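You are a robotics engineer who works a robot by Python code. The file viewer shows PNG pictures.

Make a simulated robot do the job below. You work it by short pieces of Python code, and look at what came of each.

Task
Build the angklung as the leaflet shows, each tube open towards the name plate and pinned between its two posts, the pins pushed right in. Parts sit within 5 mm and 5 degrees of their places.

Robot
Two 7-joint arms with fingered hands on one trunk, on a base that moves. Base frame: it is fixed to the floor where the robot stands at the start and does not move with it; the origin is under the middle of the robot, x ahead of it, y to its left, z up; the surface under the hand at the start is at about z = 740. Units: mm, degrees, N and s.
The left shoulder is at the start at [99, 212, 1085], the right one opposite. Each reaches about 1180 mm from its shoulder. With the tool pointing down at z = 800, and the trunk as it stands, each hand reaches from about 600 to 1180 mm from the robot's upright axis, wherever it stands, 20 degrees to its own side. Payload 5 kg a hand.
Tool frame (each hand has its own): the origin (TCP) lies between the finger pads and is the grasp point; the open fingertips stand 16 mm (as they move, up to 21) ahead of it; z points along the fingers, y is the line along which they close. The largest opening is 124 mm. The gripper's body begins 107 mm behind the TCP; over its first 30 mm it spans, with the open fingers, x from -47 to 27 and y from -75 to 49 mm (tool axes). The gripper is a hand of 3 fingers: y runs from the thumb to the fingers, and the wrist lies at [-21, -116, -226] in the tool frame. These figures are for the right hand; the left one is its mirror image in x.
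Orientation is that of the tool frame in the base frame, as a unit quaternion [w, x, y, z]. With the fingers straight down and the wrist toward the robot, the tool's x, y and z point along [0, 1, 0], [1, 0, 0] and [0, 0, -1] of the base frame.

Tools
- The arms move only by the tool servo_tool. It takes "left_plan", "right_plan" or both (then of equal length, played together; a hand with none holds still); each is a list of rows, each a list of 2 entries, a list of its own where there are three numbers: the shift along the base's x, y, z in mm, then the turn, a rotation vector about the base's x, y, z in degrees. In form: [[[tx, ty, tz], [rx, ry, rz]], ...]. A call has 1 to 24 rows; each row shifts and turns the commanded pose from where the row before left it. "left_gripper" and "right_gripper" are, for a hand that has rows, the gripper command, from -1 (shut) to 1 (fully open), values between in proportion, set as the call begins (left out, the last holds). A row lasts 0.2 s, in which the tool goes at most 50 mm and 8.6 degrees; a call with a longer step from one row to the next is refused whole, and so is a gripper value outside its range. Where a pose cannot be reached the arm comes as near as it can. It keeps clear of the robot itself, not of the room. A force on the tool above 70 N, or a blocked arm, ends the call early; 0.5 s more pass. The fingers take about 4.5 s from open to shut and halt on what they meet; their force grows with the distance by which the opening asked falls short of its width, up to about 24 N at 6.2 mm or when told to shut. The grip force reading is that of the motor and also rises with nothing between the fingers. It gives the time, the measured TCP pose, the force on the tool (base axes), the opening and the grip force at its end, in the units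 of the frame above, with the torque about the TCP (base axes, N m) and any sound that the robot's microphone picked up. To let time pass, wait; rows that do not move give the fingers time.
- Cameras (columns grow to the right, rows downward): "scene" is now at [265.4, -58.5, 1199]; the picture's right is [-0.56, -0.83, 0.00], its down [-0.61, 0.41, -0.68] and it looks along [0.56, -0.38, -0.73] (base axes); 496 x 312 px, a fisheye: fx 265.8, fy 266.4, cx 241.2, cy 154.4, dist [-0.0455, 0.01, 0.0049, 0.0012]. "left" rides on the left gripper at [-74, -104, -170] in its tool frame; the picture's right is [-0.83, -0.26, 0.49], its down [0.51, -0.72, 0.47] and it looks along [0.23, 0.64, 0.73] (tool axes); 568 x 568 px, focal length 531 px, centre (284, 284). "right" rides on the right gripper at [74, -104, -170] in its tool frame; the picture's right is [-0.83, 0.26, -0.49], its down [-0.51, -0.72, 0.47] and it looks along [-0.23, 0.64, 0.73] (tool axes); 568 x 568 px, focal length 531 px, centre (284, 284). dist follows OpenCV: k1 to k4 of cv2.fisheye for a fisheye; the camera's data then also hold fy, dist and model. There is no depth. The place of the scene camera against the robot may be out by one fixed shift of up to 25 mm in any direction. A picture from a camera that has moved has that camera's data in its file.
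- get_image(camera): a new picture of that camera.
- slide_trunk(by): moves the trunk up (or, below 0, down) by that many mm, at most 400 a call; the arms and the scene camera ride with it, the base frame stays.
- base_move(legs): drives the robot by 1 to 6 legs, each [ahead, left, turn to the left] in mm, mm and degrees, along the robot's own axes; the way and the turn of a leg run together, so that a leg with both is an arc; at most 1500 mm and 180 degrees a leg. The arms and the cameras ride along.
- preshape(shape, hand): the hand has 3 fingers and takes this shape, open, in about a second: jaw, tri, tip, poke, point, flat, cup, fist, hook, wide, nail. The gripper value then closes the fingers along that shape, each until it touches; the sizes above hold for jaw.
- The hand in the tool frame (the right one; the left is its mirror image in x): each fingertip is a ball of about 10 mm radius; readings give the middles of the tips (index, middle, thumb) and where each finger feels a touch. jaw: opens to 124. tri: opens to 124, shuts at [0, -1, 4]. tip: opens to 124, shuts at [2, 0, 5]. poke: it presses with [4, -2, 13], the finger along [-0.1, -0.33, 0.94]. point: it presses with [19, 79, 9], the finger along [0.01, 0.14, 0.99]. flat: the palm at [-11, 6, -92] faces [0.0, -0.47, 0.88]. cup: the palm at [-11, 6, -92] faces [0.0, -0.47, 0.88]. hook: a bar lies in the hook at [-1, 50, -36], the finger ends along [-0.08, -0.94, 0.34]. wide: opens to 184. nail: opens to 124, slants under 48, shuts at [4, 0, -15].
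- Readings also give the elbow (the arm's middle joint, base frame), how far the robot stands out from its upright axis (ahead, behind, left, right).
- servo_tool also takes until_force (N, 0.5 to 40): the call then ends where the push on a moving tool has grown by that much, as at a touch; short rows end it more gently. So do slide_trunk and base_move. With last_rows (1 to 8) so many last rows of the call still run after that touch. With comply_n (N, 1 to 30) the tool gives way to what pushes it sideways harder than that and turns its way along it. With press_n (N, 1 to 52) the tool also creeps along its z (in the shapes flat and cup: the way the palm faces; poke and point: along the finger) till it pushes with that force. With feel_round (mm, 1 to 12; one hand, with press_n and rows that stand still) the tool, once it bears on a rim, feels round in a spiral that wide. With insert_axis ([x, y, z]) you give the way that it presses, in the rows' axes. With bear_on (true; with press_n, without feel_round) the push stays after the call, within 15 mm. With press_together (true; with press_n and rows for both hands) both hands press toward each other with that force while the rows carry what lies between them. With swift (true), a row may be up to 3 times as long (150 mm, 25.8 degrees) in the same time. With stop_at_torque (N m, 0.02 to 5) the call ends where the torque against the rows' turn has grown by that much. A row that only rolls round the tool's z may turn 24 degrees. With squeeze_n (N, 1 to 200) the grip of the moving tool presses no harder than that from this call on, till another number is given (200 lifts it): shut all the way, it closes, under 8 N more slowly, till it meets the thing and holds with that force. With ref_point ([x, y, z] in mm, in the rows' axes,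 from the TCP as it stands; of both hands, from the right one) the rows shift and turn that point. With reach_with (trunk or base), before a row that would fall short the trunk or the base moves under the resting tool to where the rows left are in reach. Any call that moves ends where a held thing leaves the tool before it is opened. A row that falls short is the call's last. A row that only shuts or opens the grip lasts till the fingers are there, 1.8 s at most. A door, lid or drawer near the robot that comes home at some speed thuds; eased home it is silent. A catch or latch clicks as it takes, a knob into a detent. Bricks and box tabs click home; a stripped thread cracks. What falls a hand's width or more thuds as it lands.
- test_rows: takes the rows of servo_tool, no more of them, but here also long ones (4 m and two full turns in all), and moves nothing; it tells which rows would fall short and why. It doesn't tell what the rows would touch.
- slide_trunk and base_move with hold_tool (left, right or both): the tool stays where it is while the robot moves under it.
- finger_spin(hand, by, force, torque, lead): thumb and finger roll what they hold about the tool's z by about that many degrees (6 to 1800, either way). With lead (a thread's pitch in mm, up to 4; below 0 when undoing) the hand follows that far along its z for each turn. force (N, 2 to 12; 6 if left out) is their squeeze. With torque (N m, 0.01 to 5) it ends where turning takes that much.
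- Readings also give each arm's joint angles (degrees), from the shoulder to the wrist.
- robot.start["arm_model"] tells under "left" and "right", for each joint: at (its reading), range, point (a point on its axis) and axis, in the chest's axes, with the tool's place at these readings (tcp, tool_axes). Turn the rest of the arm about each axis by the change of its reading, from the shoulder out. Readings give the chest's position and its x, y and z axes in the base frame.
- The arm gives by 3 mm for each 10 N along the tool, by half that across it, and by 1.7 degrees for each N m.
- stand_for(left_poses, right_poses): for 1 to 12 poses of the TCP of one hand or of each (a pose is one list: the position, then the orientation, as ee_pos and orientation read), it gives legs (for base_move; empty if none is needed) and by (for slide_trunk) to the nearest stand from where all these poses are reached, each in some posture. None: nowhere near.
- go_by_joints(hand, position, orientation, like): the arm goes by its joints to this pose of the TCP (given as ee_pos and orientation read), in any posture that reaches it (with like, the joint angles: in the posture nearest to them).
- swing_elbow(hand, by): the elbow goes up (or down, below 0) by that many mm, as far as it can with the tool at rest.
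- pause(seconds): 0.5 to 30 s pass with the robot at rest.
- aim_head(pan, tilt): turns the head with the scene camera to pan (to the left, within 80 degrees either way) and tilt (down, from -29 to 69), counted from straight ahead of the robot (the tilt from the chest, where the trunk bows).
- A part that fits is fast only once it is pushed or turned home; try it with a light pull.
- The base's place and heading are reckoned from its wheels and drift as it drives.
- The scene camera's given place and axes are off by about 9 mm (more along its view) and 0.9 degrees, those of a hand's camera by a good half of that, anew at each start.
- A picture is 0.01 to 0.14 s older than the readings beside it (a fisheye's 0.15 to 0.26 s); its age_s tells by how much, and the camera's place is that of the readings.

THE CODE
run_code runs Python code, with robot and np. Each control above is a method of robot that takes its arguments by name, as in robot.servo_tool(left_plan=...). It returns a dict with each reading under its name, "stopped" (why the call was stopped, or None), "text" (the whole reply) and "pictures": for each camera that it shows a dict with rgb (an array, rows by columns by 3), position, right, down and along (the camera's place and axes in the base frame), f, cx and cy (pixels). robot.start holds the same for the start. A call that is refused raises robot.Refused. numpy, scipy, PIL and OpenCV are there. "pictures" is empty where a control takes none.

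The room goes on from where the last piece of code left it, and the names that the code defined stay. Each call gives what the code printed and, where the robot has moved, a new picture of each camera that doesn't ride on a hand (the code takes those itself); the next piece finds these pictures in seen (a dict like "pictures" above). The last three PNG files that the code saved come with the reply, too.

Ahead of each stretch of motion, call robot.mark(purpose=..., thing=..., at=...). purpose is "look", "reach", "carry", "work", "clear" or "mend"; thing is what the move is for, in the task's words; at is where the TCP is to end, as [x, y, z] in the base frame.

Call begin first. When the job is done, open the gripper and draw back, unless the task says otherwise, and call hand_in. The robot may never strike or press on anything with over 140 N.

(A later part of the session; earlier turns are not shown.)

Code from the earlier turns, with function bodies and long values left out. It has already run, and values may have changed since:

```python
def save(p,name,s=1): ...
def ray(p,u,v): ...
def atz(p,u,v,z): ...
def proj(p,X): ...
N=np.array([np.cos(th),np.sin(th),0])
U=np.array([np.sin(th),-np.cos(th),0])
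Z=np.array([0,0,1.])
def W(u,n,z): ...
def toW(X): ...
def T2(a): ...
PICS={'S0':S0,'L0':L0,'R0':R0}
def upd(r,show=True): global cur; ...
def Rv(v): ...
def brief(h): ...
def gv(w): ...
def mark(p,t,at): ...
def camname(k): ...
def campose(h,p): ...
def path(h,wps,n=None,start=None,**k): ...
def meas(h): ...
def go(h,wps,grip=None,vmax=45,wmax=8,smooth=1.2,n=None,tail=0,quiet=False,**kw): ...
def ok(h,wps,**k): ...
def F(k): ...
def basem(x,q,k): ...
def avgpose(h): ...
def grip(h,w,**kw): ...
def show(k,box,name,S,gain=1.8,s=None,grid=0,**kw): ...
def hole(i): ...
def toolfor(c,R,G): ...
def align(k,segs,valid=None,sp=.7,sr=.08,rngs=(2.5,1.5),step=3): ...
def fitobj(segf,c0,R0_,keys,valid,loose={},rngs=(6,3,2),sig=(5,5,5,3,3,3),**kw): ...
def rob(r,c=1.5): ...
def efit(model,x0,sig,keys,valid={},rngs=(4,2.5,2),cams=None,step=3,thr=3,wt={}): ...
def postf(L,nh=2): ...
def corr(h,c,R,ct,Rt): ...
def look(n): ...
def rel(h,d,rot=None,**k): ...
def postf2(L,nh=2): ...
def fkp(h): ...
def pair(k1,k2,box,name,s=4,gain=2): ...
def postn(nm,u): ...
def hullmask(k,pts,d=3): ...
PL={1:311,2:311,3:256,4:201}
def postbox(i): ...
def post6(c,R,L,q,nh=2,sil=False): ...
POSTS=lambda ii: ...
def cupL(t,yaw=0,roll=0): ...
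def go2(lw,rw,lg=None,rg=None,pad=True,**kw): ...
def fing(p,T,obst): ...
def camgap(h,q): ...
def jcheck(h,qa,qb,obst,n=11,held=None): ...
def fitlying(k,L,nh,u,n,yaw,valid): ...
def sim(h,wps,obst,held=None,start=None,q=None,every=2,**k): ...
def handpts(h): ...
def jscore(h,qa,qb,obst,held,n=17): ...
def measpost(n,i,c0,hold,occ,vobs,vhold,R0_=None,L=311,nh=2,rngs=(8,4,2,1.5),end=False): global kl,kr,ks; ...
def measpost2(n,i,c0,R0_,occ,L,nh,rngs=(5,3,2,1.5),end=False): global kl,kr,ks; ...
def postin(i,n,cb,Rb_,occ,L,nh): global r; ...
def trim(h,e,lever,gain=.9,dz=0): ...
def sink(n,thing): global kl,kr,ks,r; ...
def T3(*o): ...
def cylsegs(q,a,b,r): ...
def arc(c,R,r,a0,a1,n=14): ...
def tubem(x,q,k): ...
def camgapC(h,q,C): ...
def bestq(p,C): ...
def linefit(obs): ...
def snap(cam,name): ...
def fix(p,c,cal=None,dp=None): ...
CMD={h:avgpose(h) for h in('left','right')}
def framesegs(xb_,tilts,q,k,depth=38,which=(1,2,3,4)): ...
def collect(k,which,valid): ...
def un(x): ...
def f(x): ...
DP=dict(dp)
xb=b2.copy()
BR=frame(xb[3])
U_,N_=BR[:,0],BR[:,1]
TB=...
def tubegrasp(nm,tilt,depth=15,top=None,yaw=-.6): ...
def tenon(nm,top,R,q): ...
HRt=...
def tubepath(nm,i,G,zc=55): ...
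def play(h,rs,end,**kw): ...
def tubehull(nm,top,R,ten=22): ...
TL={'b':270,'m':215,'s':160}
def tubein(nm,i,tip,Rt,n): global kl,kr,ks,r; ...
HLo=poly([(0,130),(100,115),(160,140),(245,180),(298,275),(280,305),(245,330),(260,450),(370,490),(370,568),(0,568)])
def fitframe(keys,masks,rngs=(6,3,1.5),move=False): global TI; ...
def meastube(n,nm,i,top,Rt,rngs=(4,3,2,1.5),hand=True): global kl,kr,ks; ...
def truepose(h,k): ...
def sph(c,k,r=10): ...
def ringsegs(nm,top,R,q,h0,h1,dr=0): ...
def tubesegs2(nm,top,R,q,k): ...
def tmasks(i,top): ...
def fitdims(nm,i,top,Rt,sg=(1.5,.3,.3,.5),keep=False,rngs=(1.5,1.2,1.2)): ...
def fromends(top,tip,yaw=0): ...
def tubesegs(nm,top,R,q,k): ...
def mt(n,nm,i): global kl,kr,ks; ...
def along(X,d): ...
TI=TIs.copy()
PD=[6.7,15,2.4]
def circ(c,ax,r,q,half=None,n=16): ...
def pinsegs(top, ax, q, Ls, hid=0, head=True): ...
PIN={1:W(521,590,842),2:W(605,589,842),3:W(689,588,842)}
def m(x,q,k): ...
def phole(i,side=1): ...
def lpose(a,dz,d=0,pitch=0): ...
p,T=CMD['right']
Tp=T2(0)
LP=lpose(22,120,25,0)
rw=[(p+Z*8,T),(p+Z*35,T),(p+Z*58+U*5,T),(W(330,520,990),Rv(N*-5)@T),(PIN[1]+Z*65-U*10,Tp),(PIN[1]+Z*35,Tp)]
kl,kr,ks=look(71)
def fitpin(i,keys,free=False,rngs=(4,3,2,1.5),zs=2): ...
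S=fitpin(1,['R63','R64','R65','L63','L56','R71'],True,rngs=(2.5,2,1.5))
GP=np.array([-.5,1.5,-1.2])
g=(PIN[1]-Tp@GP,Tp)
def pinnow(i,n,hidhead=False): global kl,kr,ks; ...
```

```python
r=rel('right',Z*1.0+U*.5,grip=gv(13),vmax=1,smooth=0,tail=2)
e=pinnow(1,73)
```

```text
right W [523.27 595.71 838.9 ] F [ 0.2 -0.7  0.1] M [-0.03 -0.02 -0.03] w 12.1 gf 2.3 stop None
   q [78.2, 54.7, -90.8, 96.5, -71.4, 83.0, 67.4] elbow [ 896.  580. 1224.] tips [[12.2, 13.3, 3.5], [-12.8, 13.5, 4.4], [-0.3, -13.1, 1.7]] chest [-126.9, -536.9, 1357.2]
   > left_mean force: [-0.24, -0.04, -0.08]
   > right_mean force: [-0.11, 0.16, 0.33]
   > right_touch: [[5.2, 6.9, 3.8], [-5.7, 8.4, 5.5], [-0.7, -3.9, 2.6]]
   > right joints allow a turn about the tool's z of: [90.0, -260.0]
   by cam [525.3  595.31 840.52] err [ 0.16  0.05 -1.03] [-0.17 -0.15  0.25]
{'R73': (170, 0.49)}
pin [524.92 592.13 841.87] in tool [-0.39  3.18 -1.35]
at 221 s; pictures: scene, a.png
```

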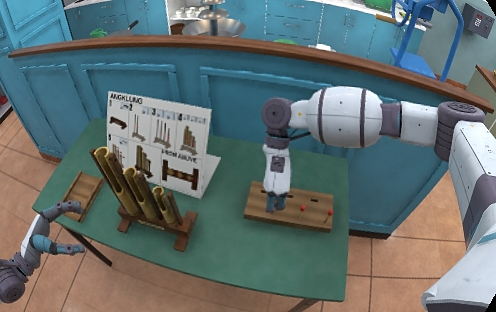

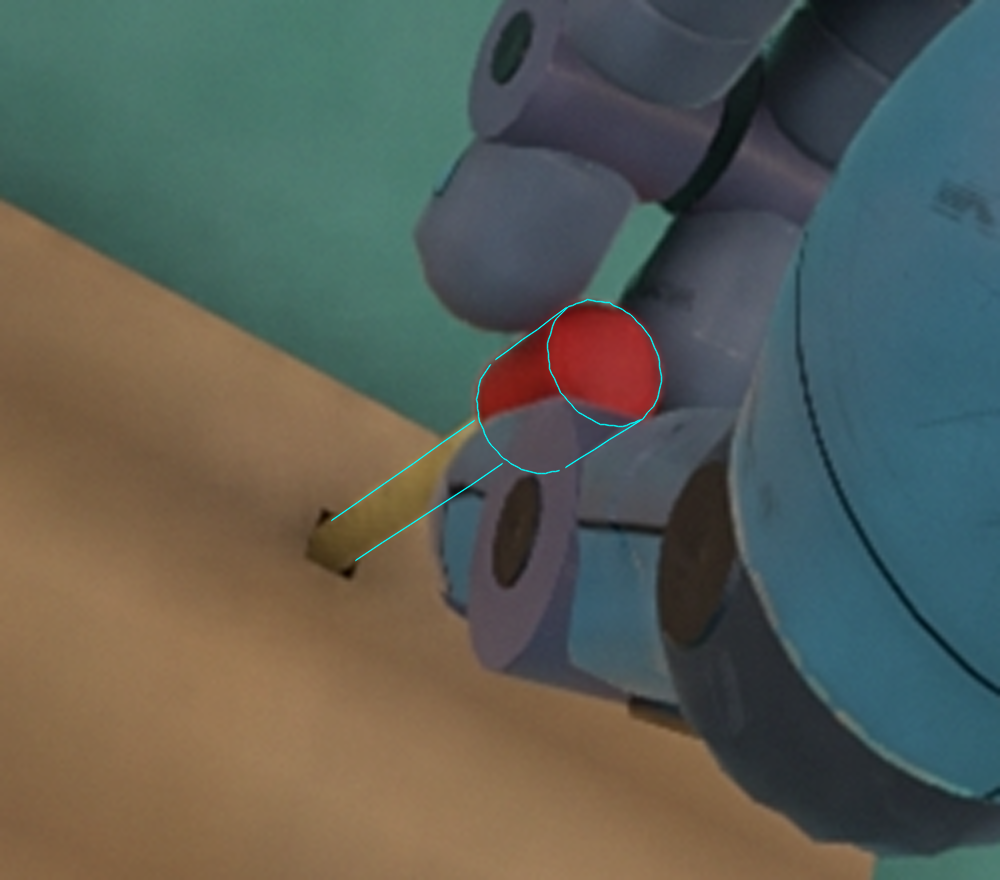

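```python
r=grip('right',0,squeeze_n=10)
e=pinnow(1,74)
mark('carry','first pin',phole(1)+U_*14)
p0,T0=CMD['right']
r=go('right',[(p0+Z*45,T0)],vmax=8,smooth=.5,until_force=8)
kl,kr,ks=look(75)
show(kr,(150,300,400,520),'b.png',[],gain=1.3,s=4)
show(kl,(400,440,568,568),'c.png',[],gain=1.3,s=5)
```

```text
right W [523.27 595.71 838.9 ] F [-0.3  0.2  0.2] M [-0.01 -0.01 -0.01] w 9.6 gf 6.9 stop None
   q [78.2, 54.7, -90.8, 96.5, -71.5, 83.0, 67.4] elbow [ 896.  580. 1224.] tips [[12.9, 11.7, 4.9], [-12.3, 12.1, 3.5], [0.6, -12.4, 3.2]] chest [-126.9, -536.9, 1357.2]
   > left_mean force: [-0.19, -0.17, 0.11]
   > right_mean force: [-0.18, -0.11, 0.14]
   > right_touch: [[6.5, 7.2, 4.1], [-4.9, 8.0, 3.0], [0.3, -4.4, 2.6]]
   > right joints allow a turn about the tool's z of: [90.0, -260.0]
{'R74': (164, 0.41)}
pin [525.41 592.17 842.07] in tool [ 0.08  3.05 -1.55]
right W [523.51 594.53 885.4 ] F [-0.8 -0.2 -0.9] M [ 0.02 -0.    0.  ] w 7.0 gf 9.9 stop None
   q [80.6, 56.4, -89.1, 100.0, -69.9, 85.7, 70.2] elbow [ 907.  578. 1236.] tips [[11.7, 11.2, 3.8], [-13.2, 11.0, 3.5], [-0.5, -11.4, 3.0]] chest [-127.0, -536.9, 1357.3]
   > right_touch: [[6.6, 7.0, 4.3], [-6.3, 6.4, 3.9], [0.2, -3.3, 3.0]]
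   > right joints allow a turn about the tool's z of: [90.0, -250.0]
   by cam [524.8  594.67 884.46] err [-0.34 -0.6  -2.08] [-0.21 -0.25  0.24]
at 224 s; pictures: scene, a.png, b.png, c.png
```

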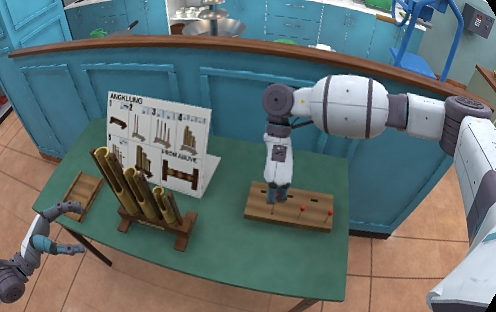

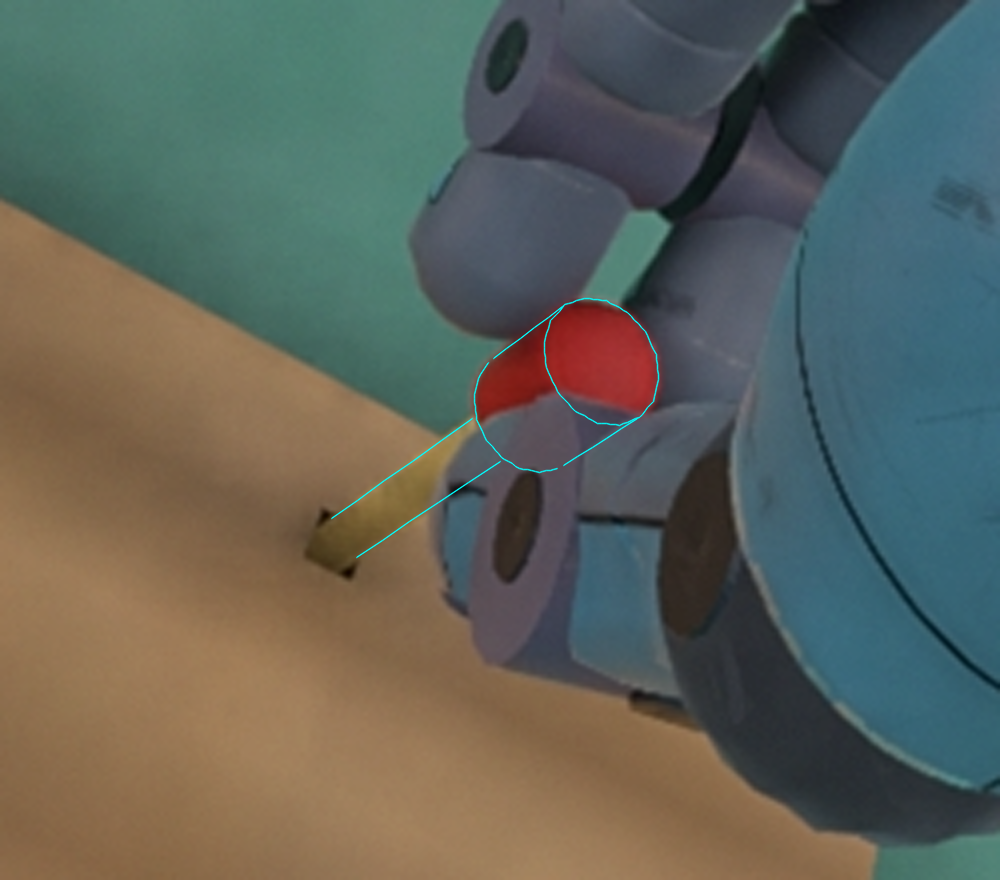

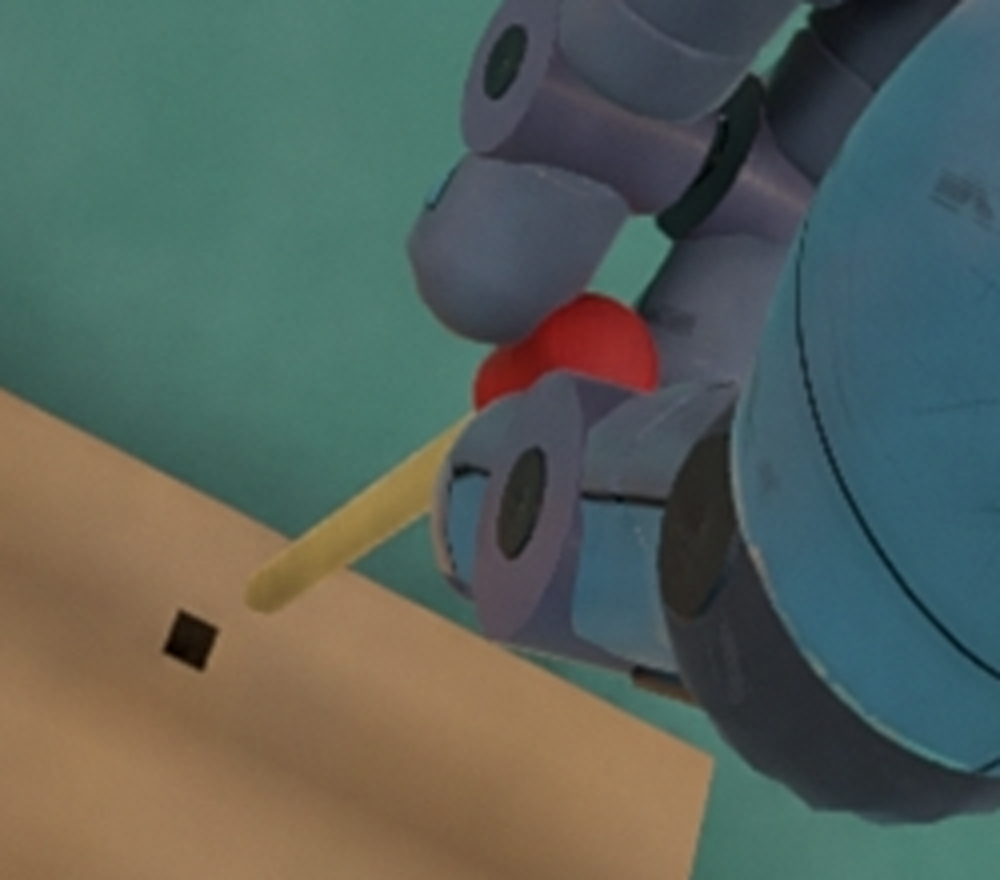

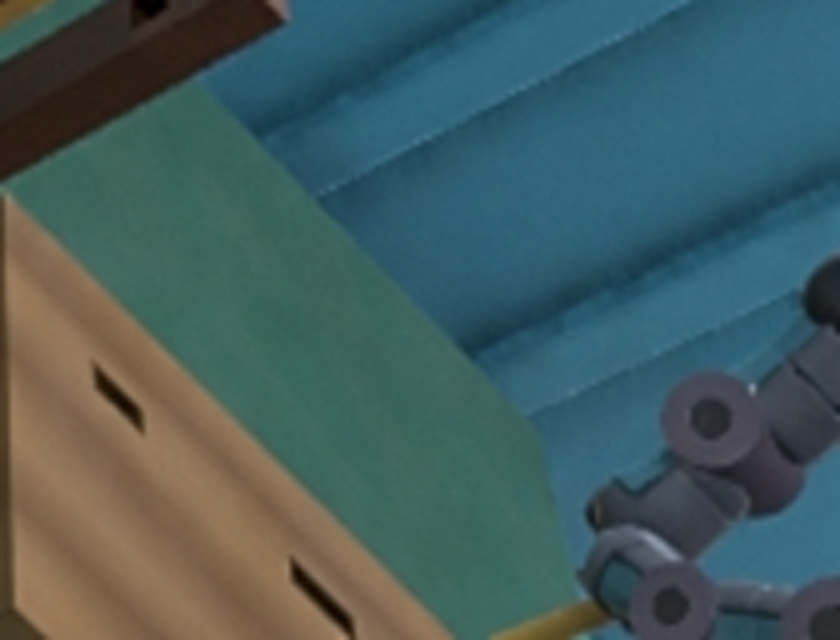

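```python
p,T=campose('right',PICS[kr])
o=F(kr)['position'];d=ray(F(kr),150+262/4,300+594/4);d=d[1] if isinstance(d,tuple) else np.ravel(d)
a=p+T@np.array([0,3,-1.5]);A=np.c_[T[:,2],-d];s=np.linalg.lstsq(A,o-a,rcond=None)[0];print('len',s[0],'miss',T.T@(o+d*s[1]-a-T[:,2]*s[0]))
Ti=Rv(Z*-.74)@T2(90)
LPIN=96
def pinpose(i,gap): return phole(i)+U_*(gap+LPIN)-Ti@np.array([0,3,-1.5]),Ti
p0,T0=CMD['right']
wps=[(p0+Z*25-U*8,Rv(N*5)@T0),(W(410,530,1025),T2(65)),pinpose(1,90),pinpose(1,25)]
ps=path('right',wps)
print([toW(p+T[:,2]*100).round() for p,T in ps[::2]])
if 85<s[0]<108 and ok('right',wps):
    r=go('right',wps,vmax=30,wmax=7,tail=1)
kl,kr,ks=look(76)
show(kr,(0,200,568,568),'a.png',framesegs(xb,TI,F(kr),kr),gain=1.3,s=2)
show(kl,(340,120,568,400),'b.png',framesegs(xb,TI,F(kl),kl),gain=1.5,s=4)
```

```text
len 87.3295493871188 miss [-1.62 -1.22  0.  ]
[array([525., 595., 787.]), array([487., 589., 825.]), array([433., 571., 864.]), array([382., 554., 910.]), array([336., 537., 961.]), array([ 280.,  514., 1007.]), array([ 217.,  491., 1047.]), array([ 155.,  490., 1050.])]
right W [ 251.11  489.48 1049.5 ] F [-0.   0.1 -0.4] M [-0.01  0.02  0.02] w 7.4 gf 10.9 stop None
   q [54.6, 52.0, -64.3, 110.4, -27.1, 42.5, -6.0] elbow [ 909.  524. 1120.] tips [[12.0, 11.2, 3.6], [-13.2, 11.0, 3.5], [-0.6, -11.6, 1.8]] chest [-126.4, -536.6, 1357.6]
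   > right_touch: [[5.7, 7.5, 4.1], [-6.4, 7.0, 4.2], [-0.5, -3.4, 2.4]]
   > right joints allow a turn about the tool's z of: [150.0, -110.0]
   by cam [ 251.17  490.57 1050.58] err [-4.27  2.16  0.88] [-0.06 -0.04  0.1 ]
at 228 s; pictures: scene, a.png, b.png
```

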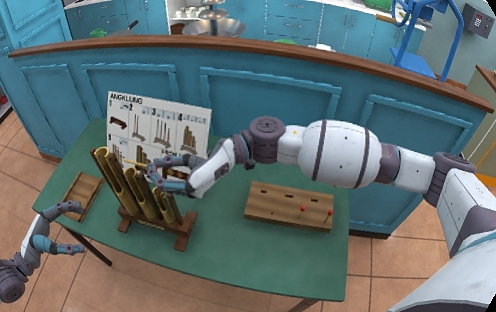

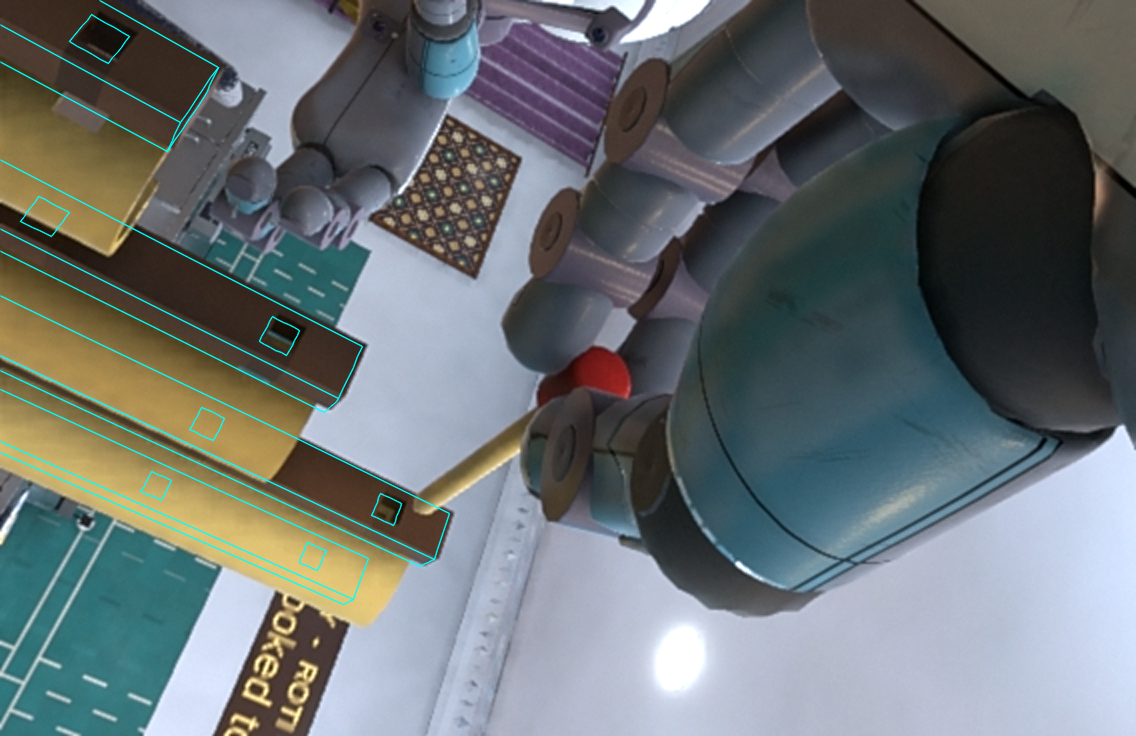

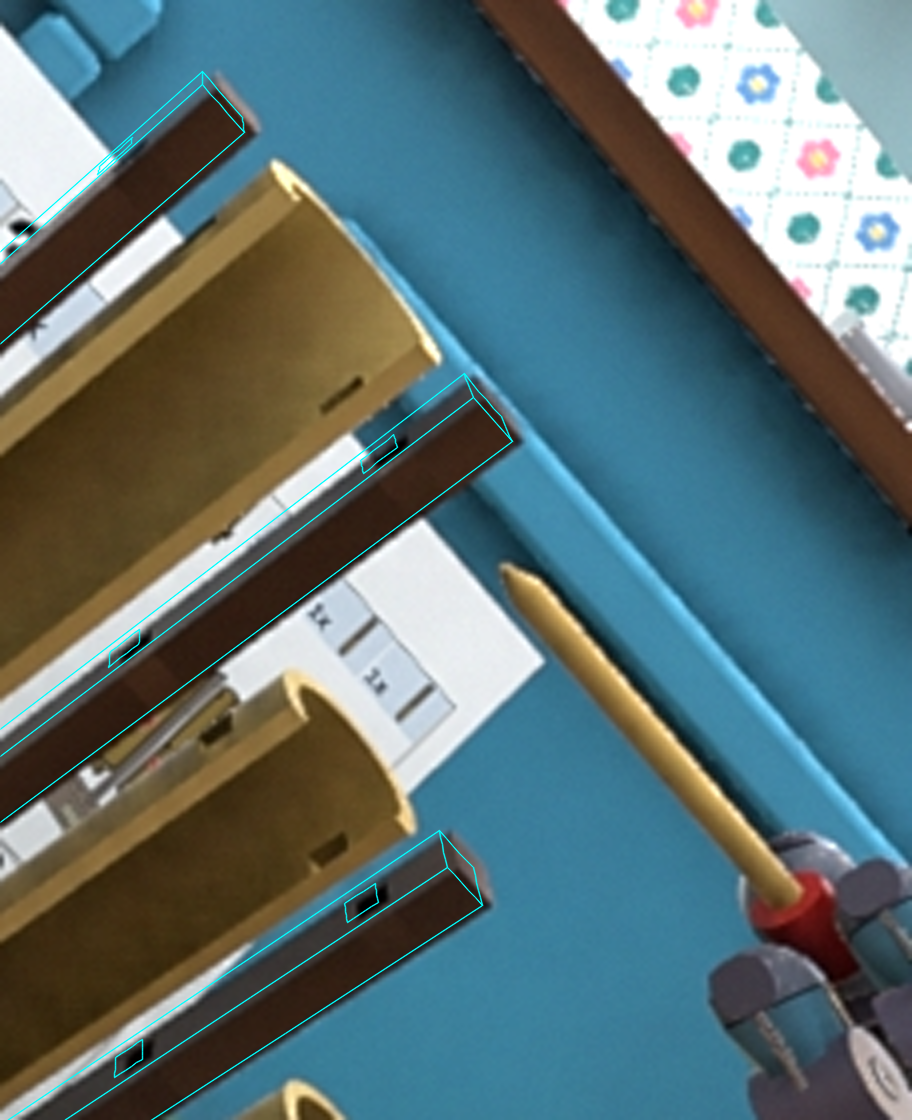

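```python
def occluded(X,c):
    d=c-X;L=np.linalg.norm(d);d/=L;P=X+np.outer(np.arange(.8,min(L,260),.8),d);Q=(P-hole(1))@BR
    for i in(1,2,3,4):
        h=(hole(i)-hole(1))@BR
        if ((abs(Q[:,0]-h[0])<4.6)&(abs(Q[:,1])<6.6)&(Q[:,2]<PL[i]-38.4)).sum()>1 and np.hypot(*((X-hole(i))@BR)[:2])>10: return True
        if np.hypot(*((X-hole(i))@BR)[:2])>10 and ((abs(Q[:,0]-h[0])<7)&(abs(Q[:,1])<9)&(Q[:,2]<PL[i]-36)).any(): return True
    for i,nm in enumerate('bms',1):
        h=(hole(i+.5)-hole(1))@BR
        if ((np.hypot(Q[:,0]-h[0],Q[:,1])<TB[nm]['R']+1.5)&(Q[:,2]<TL[nm]+2)).any(): return True
    return False
def vissegs(k,zmin=860):
    q=fix(PICS[k],camname(k));out=[]
    for a,b in framesegs(xb,TI,q,k):
        if a is None: continue
        n=max(1,int(np.linalg.norm(b-a)/12))
        for j in range(n):
            A,B=a+(b-a)*j/n,a+(b-a)*(j+1)/n
            if min(A[2],B[2])>zmin and not occluded(A,q['position']) and not occluded(B,q['position']): out.append((A,B))
    return out
def alignk(k,mask,rngs=(5,3,1.5)):
    S=vissegs(k);q0=fix(PICS[k],camname(k))
    def m(x,q,k):
        E=Rv(-x[3:]);c=q['position'];return [(c+E@(a-c-x[:3]),c+E@(b-c-x[:3])) for a,b in S]
    x,sd=efit(m,np.zeros(6),[1]*3+[.12]*3,[k],{k:mask},rngs=rngs,cams={k:q0},step=2.5);DP[k]=x;print(k,x);return S
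TI=np.zeros(8)
SL=alignk(kl,HLo);SR=alignk(kr,HRt)
TIPL=[7,1.0]
def pinmodel(tip,ax,q,k,s0=0,s1=None):
    Ls=LPIN-PD[1];s1=(Ls-3 if k[0]=='L' else Ls-22) if s1 is None else s1
    S=cylsegs(q,tip+ax*max(s0,TIPL[0]),tip+ax*s1,PD[2])
    if s0==0 and k[0]=='L':
        a=cylsegs(q,tip,tip+ax*TIPL[0],TIPL[1]);b=cylsegs(q,tip,tip+ax*TIPL[0],PD[2]);S+=[(a[j][0],b[j][1]) for j in(0,1)]
    top=tip+ax*LPIN
    if k[0]=='R':
        v=q['position']-top;v=v-ax*(v@ax);v/=np.linalg.norm(v);R=np.c_[v,np.cross(ax,v),ax];S+=arc(top,R,PD[0],130,280,6)
    return S
tipg=T3((kl,340+503/4,120+565/4),(kr,414/2,200+510/2));print(tipg)
p,T=truepose('right',kr);topg=p+T@np.array([0,3,-1.5]);tipg=tipg[0] if isinstance(tipg,tuple) else tipg
print(np.linalg.norm(topg-tipg),BR.T@(tipg-phole(1)),BR.T@(topg-phole(1)))
show(kr,(150,350,340,520),'a.png',SR,gain=1.3,s=6)
show(kl,(420,200,568,380),'b.png',SL,gain=1.5,s=6)
```

```text
{'L76': (791, 0.2)}
L76 [ 0.41  2.77 -0.15  0.06  0.15 -0.15]
{'R76': (468, 0.15)}
R76 [ 0.43  2.3  -1.47  0.16  0.01 -0.05]
(array([ 156.19,  492.17, 1050.7 ]), array([0.3, 0.3]))
900.797742443315 [-645.93 -480.83    1.01] [114.5    2.06  -0.03]
at 228 s; pictures: a.png, b.png
```

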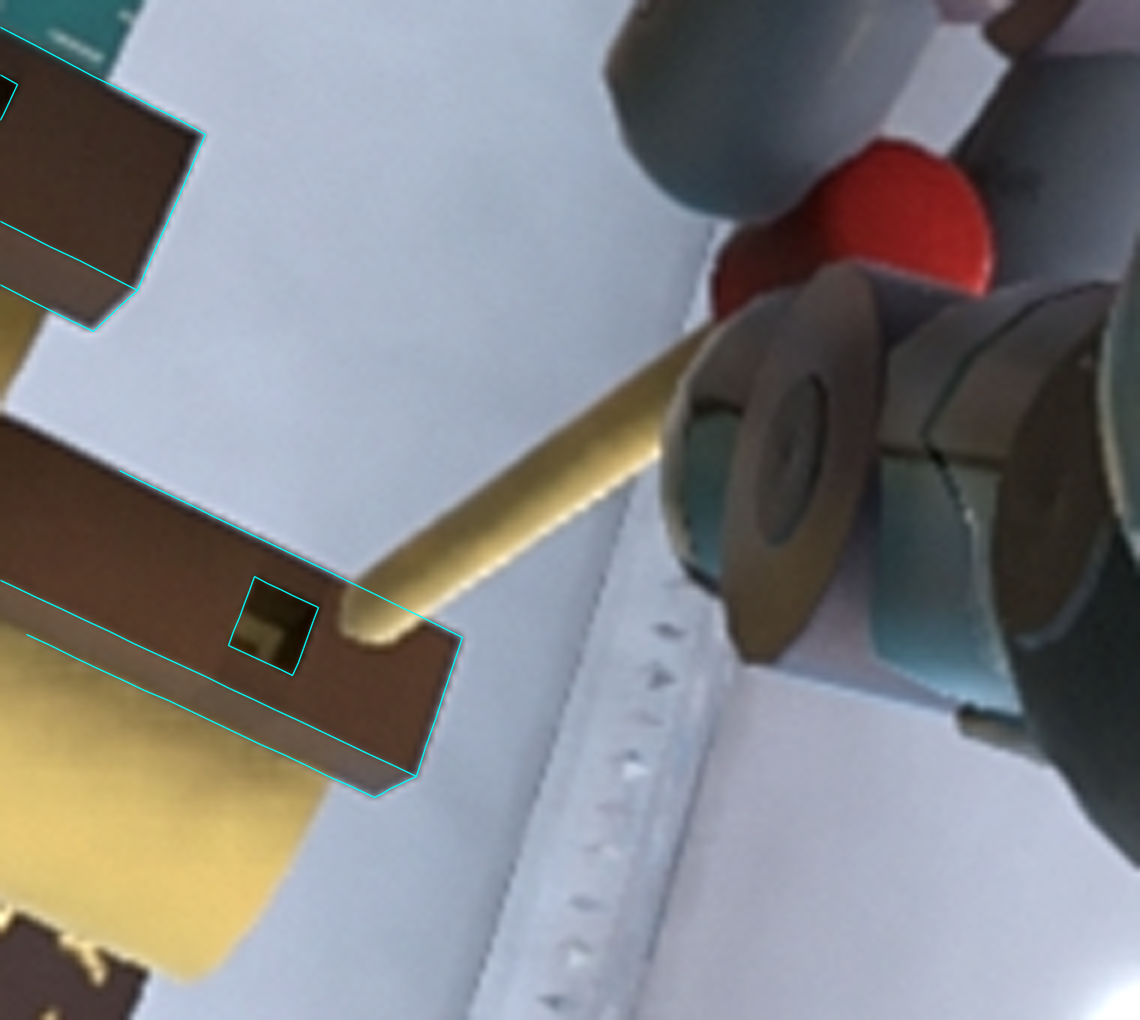

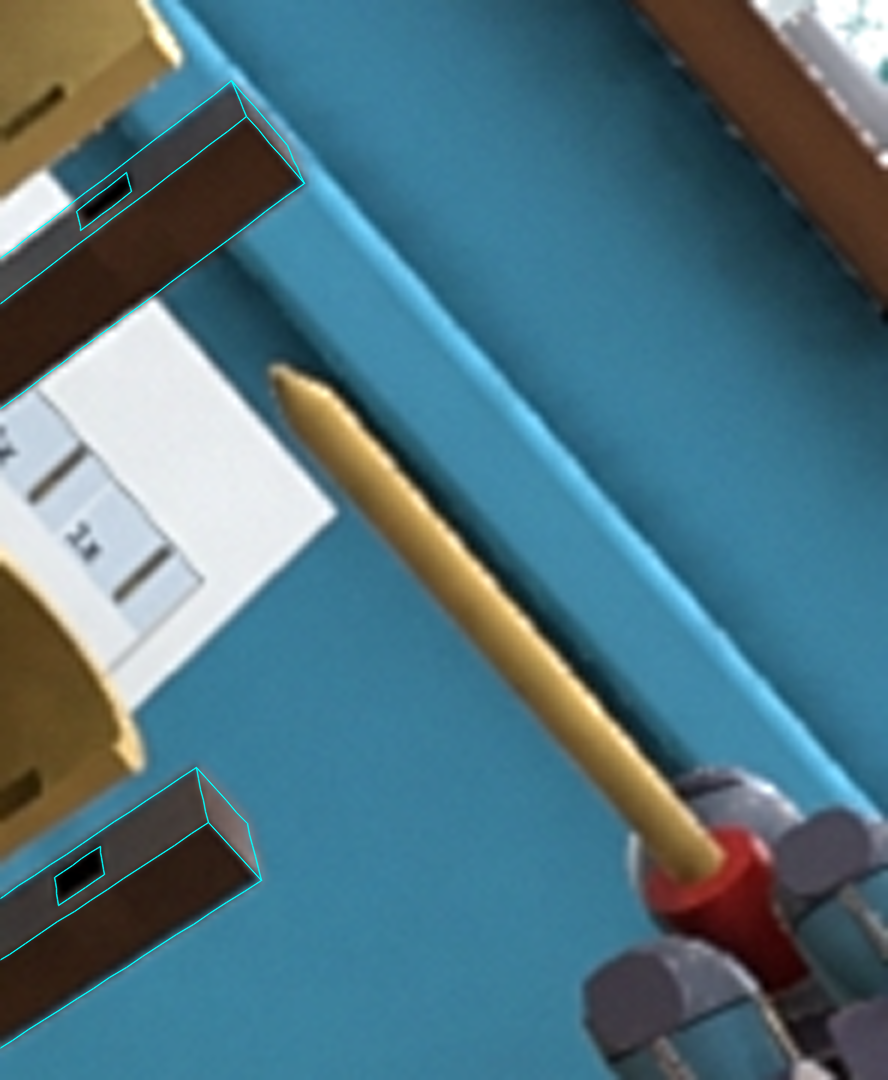

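```python
def pinmodel(tip,ax,q,k,s0=0,L=None):
    L=L or LPIN;Ls=L-PD[1];s1=(Ls-1 if k[0]=='L' else Ls-26);top=tip+ax*L
    S=cylsegs(q,tip+ax*max(s0,TIPL[0]),tip+ax*s1,PD[2]) if s1>s0+4 else []
    if s0==0 and k[0]=='L':
        a=cylsegs(q,tip,tip+ax*TIPL[0],TIPL[1]);b=cylsegs(q,tip,tip+ax*TIPL[0],PD[2]);S+=[(a[j][0],b[j][1]) for j in(0,1)]
    if k[0]=='R':
        x=Z-ax*(Z@ax);x/=np.linalg.norm(x);R=np.c_[x,np.cross(ax,x),ax];S+=arc(top,R,PD[0],0,150,6)
    return S
def fitheld(i,tip,top,free=False,s0=(0,0),rngs=(3,2,1.5),sg=3):
    global LPIN
    ax0=(top-tip)/np.linalg.norm(top-tip)
    def m(x,q,k):
        ax=ax0+N_*x[3]/95+Z*x[4]/95;ax/=np.linalg.norm(ax)
        if free: PD[2]=x[6];TIPL[:]=x[7:9]
        return pinmodel(tip+x[:3],ax,q,k,s0[k[0]=='R'],x[5])
    x,sd=efit(m,[0]*5+[LPIN,PD[2]]+TIPL,[sg]*5+([2,.2,1,.2] if free else [.01]*4),[kl,kr],{},rngs=rngs,step=1.5)
    ax=ax0+N_*x[3]/95+Z*x[4]/95;ax/=np.linalg.norm(ax);S={k:m(x,F(k),k) for k in(kl,kr)};tip=tip+x[:3]
    if free: LPIN=x[5];print(x[5:],sd)
    top=tip+ax*LPIN;print('tip',BR.T@(tip-phole(i)),'top',BR.T@(top-phole(i)))
    show(kr,(150,350,340,520),'a.png',SR+S[kr],gain=1.3,s=5)
    c=proj(F(kl),phole(i)+U_*15)[0].astype(int)
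    show(kl,(c[0]-90,c[1]-100,min(568,c[0]+80),min(568,c[1]+90)),'b.png',SL+S[kl],gain=1.5,s=5)
    return tip,top
tip,top=fitheld(1,W(*tipg),topg,True,sg=1)
```

```text
{'L76': (130, 0.08), 'R76': (74, 0.07)}
[94.11  3.08  6.38  0.94] [0.22 0.51 0.07 0.31 0.14 0.58 0.02 0.75 0.18]
tip [19.56  4.05  1.54] top [113.59   0.32   0.7 ]
at 228 s; pictures: a.png, b.png
```

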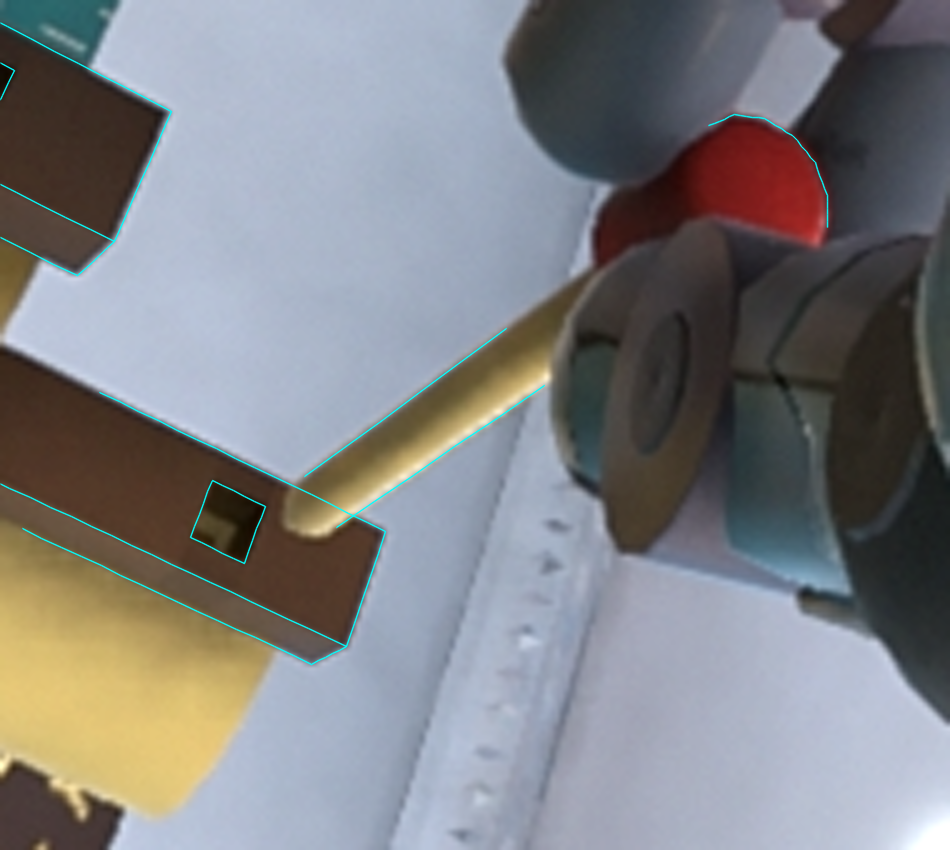

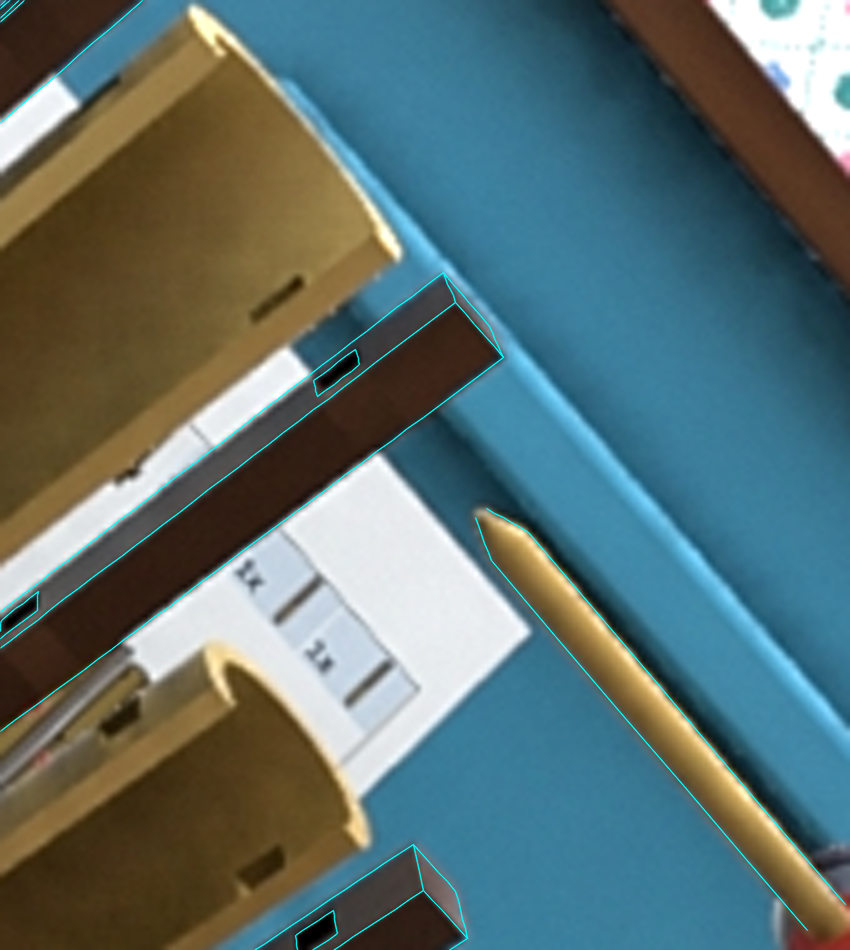

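```python
PD[2]=2.95;LPIN=94.3
tip=phole(1)+BR@[19.8,4.5,1.3];top=phole(1)+BR@[114,1.0,.45]
def pinalign(i,tip,top,gap,off=(0,0)):
    ax=(top-tip)/np.linalg.norm(top-tip);w=np.cross(ax,U_);D=Rv(np.degrees(w));p,T=CMD['right']
    return phole(i)+BR@[gap,off[0],off[1]]+D@(p-tip),D@T
def setG():
    global GPn
    p,T=truepose('right',kr);GPn=(T.T@(tip-p),T.T@(top-p))
def mp(n,i,rngs=(2.5,2,1.5)):
    global kl,kr,ks,SL,SR
    if n is not None: kl,kr,ks=look(n)
    p,T=campose('right',PICS[kr]);a,b=p+T@GPn[0],p+T@GPn[1]
    hull=[a+(b-a)*t+N_*y*4+Z*z*4 for t in(0,1) for y in(-1,1) for z in(-1,1)]
    hand=[p+T@np.array([x,y,z]) for x in(-28,28) for y in(-40,50) for z in(16,-60)]
    SL=alignk(kl,HLo&hullmask(kl,hull,3)&hullmask(kl,hand,3),rngs=(4,2.5,1.5));SR=alignk(kr,HRt&hullmask(kr,hull,3),rngs=(5,3,1.5))
    p,T=truepose('right',kr);a,b=p+T@GPn[0],p+T@GPn[1]
    print('by hand tip',BR.T@(a-phole(i)),'top',BR.T@(b-phole(i)))
    d=-(BR.T@(a-phole(i)))[0]
    return fitheld(i,a,b,s0=(max(0,d+8),max(0,d+4)),rngs=rngs,sg=1)
setG()
a=pinalign(1,tip,top,2.5,(.6,0))
if ok('right',[a]):
    r=go('right',[a],vmax=5,wmax=1,smooth=.6,tail=1,until_force=3)
tip,top=mp(77,1)
```

```text
right W [ 235.81  491.33 1047.7 ] F [ 0.2  1.  -0.2] M [-0.03  0.02  0.  ] w 7.4 gf 9.8 stop None
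   q [56.3, 49.9, -65.2, 108.2, -27.9, 44.3, -4.8] elbow [ 893.  536. 1119.] tips [[12.0, 11.2, 3.6], [-13.2, 11.0, 3.5], [-0.6, -11.6, 1.8]] chest [-126.0, -536.1, 1357.5]
   > right_touch: [[5.5, 7.0, 3.5], [-6.0, 7.1, 4.2], [0.3, -3.2, 2.9]]
   > right joints allow a turn about the tool's z of: [150.0, -110.0]
   by cam [ 236.77  490.18 1048.79] err [-1.36  1.75 -0.51] [-0.02  0.17 -0.17]
{'L77': (790, 0.18)}
L77 [ 0.38  2.64 -0.28  0.06  0.15 -0.14]
{'R77': (588, 0.14)}
R77 [ 0.11  2.79 -2.37  0.16  0.05 -0.12]
by hand tip [ 4.93  0.84 -1.87] top [99.19  0.28 -2.19]
{'L77': (126, 0.23), 'R77': (76, 0.19)}
tip [ 4.55  0.6  -1.87] top [98.85 -0.38 -1.93]
at 229 s; pictures: scene, a.png, b.png
```

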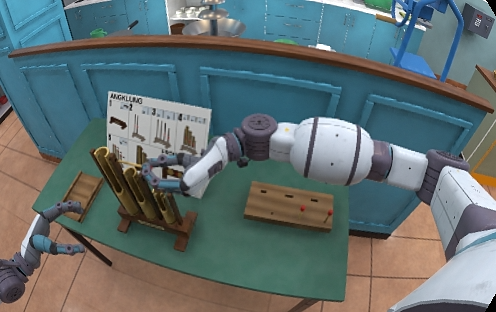

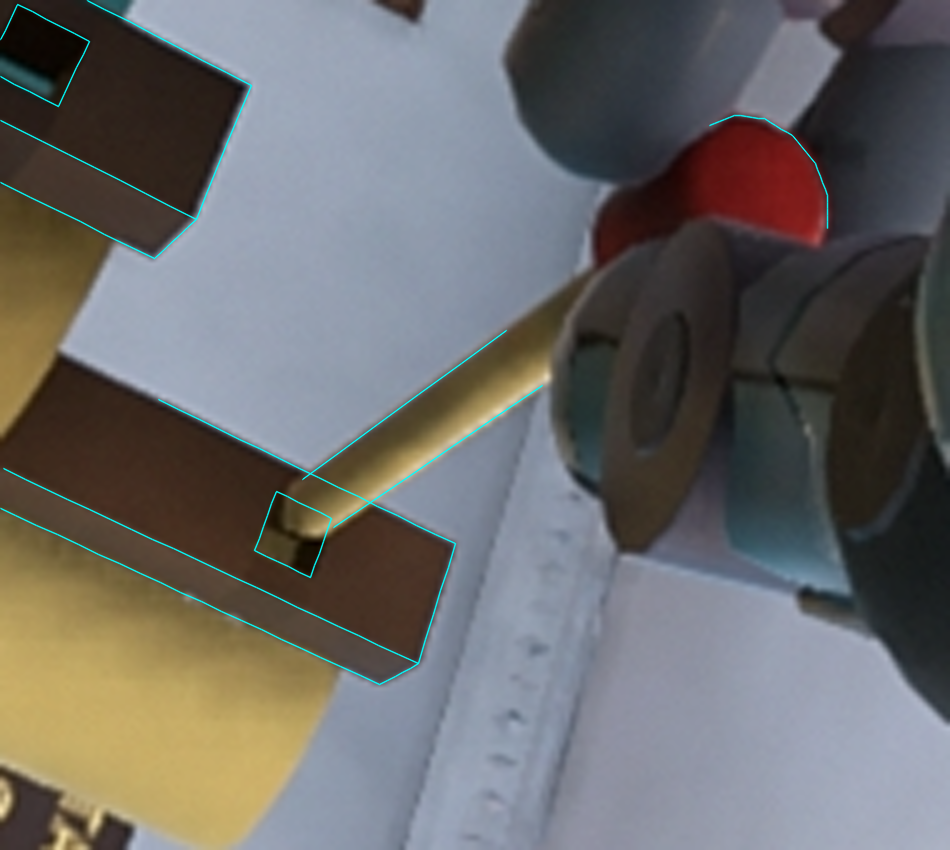

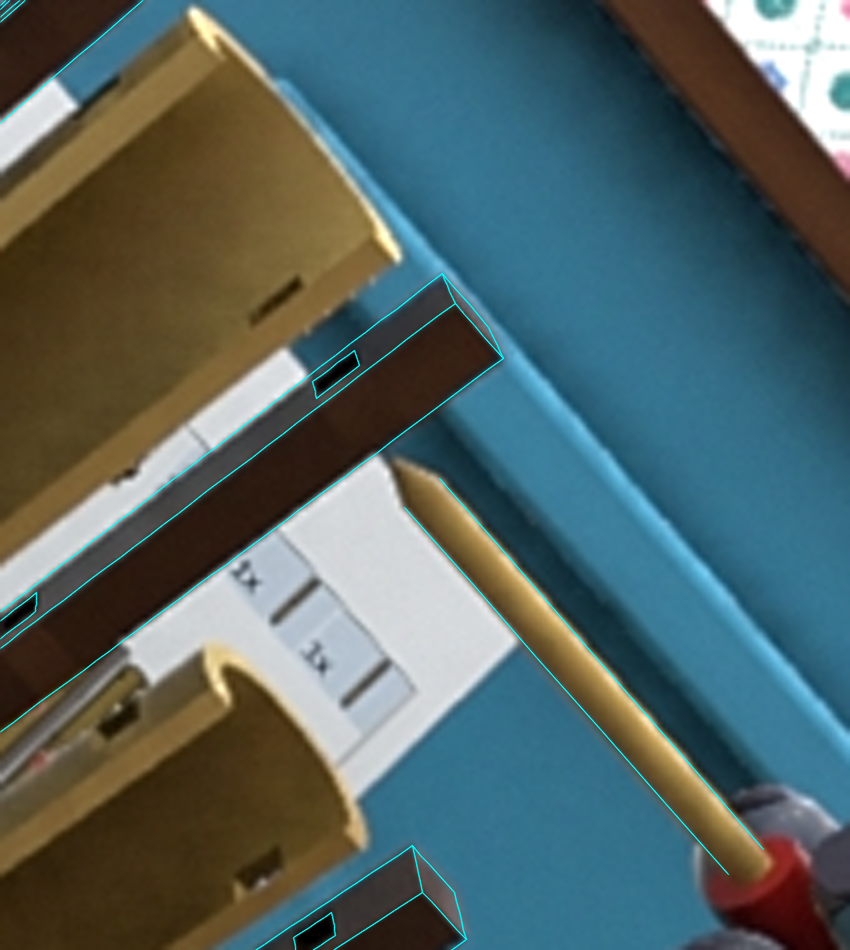

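```python
def pinpush(steps,uf=2.5):
    p,T=CMD['right']
    rs=[[list(BR@np.array([-a,b,c],float)),[0,0,0]] for a,b,c in steps]
    r=upd(robot.servo_tool(right_plan=rs,until_force=uf),False);brief('right')
    CMD['right']=meas('right') if r['stopped'] else (p+np.sum([x[0] for x in rs],0),T)
    return r
mark('work','first pin',phole(1)+U_*14)
r=pinpush([(.8,-.2,.7),(1.2,-.1,.7),(1.6,0,0),(2,0,0),(2,0,0),(2.5,0,0)]+[(3,0,0)]*10+[(2,0,0),(0,0,0),(0,0,0)])
tip,top=mp(78,1)
```

```text
right W [ 193.43  490.   1049.4 ] F [ 0.5 -0.4 -0.9] M [ 0.01 -0.02  0.05] w 5.1 gf 9.6 stop None
   q [59.8, 45.4, -67.8, 105.1, -28.5, 42.6, -3.7] elbow [ 853.  549. 1114.] tips [[13.0, 11.4, 4.7], [-12.1, 11.7, 4.0], [0.0, -10.6, 2.8]] chest [-127.2, -535.6, 1356.6]
   > left_mean force: [-0.13, 0.22, 0.1]
   > right_mean force: [0.24, 0.21, -0.08]
   > right_touch: [[7.2, 6.9, 3.0], [-6.2, 7.0, 4.3], [0.0, -3.4, 2.9]]
   > right joints allow a turn about the tool's z of: [150.0, -110.0]
{'L78': (589, 0.15)}
L78 [-1.52  1.14 -0.82 -0.05  0.12  0.21]
{'R78': (658, 0.33)}
R78 [ 2.49  2.28 -0.39 -0.19 -0.13  0.59]
by hand tip [-36.61  -0.56  -0.78] top [57.65  0.05 -0.6 ]
{'L78': (58, 0.23), 'R78': (31, 0.2)}
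tip [-38.31  -2.24  -0.11] top [55.97 -0.83 -0.32]
at 233 s; pictures: scene, a.png, b.png
```

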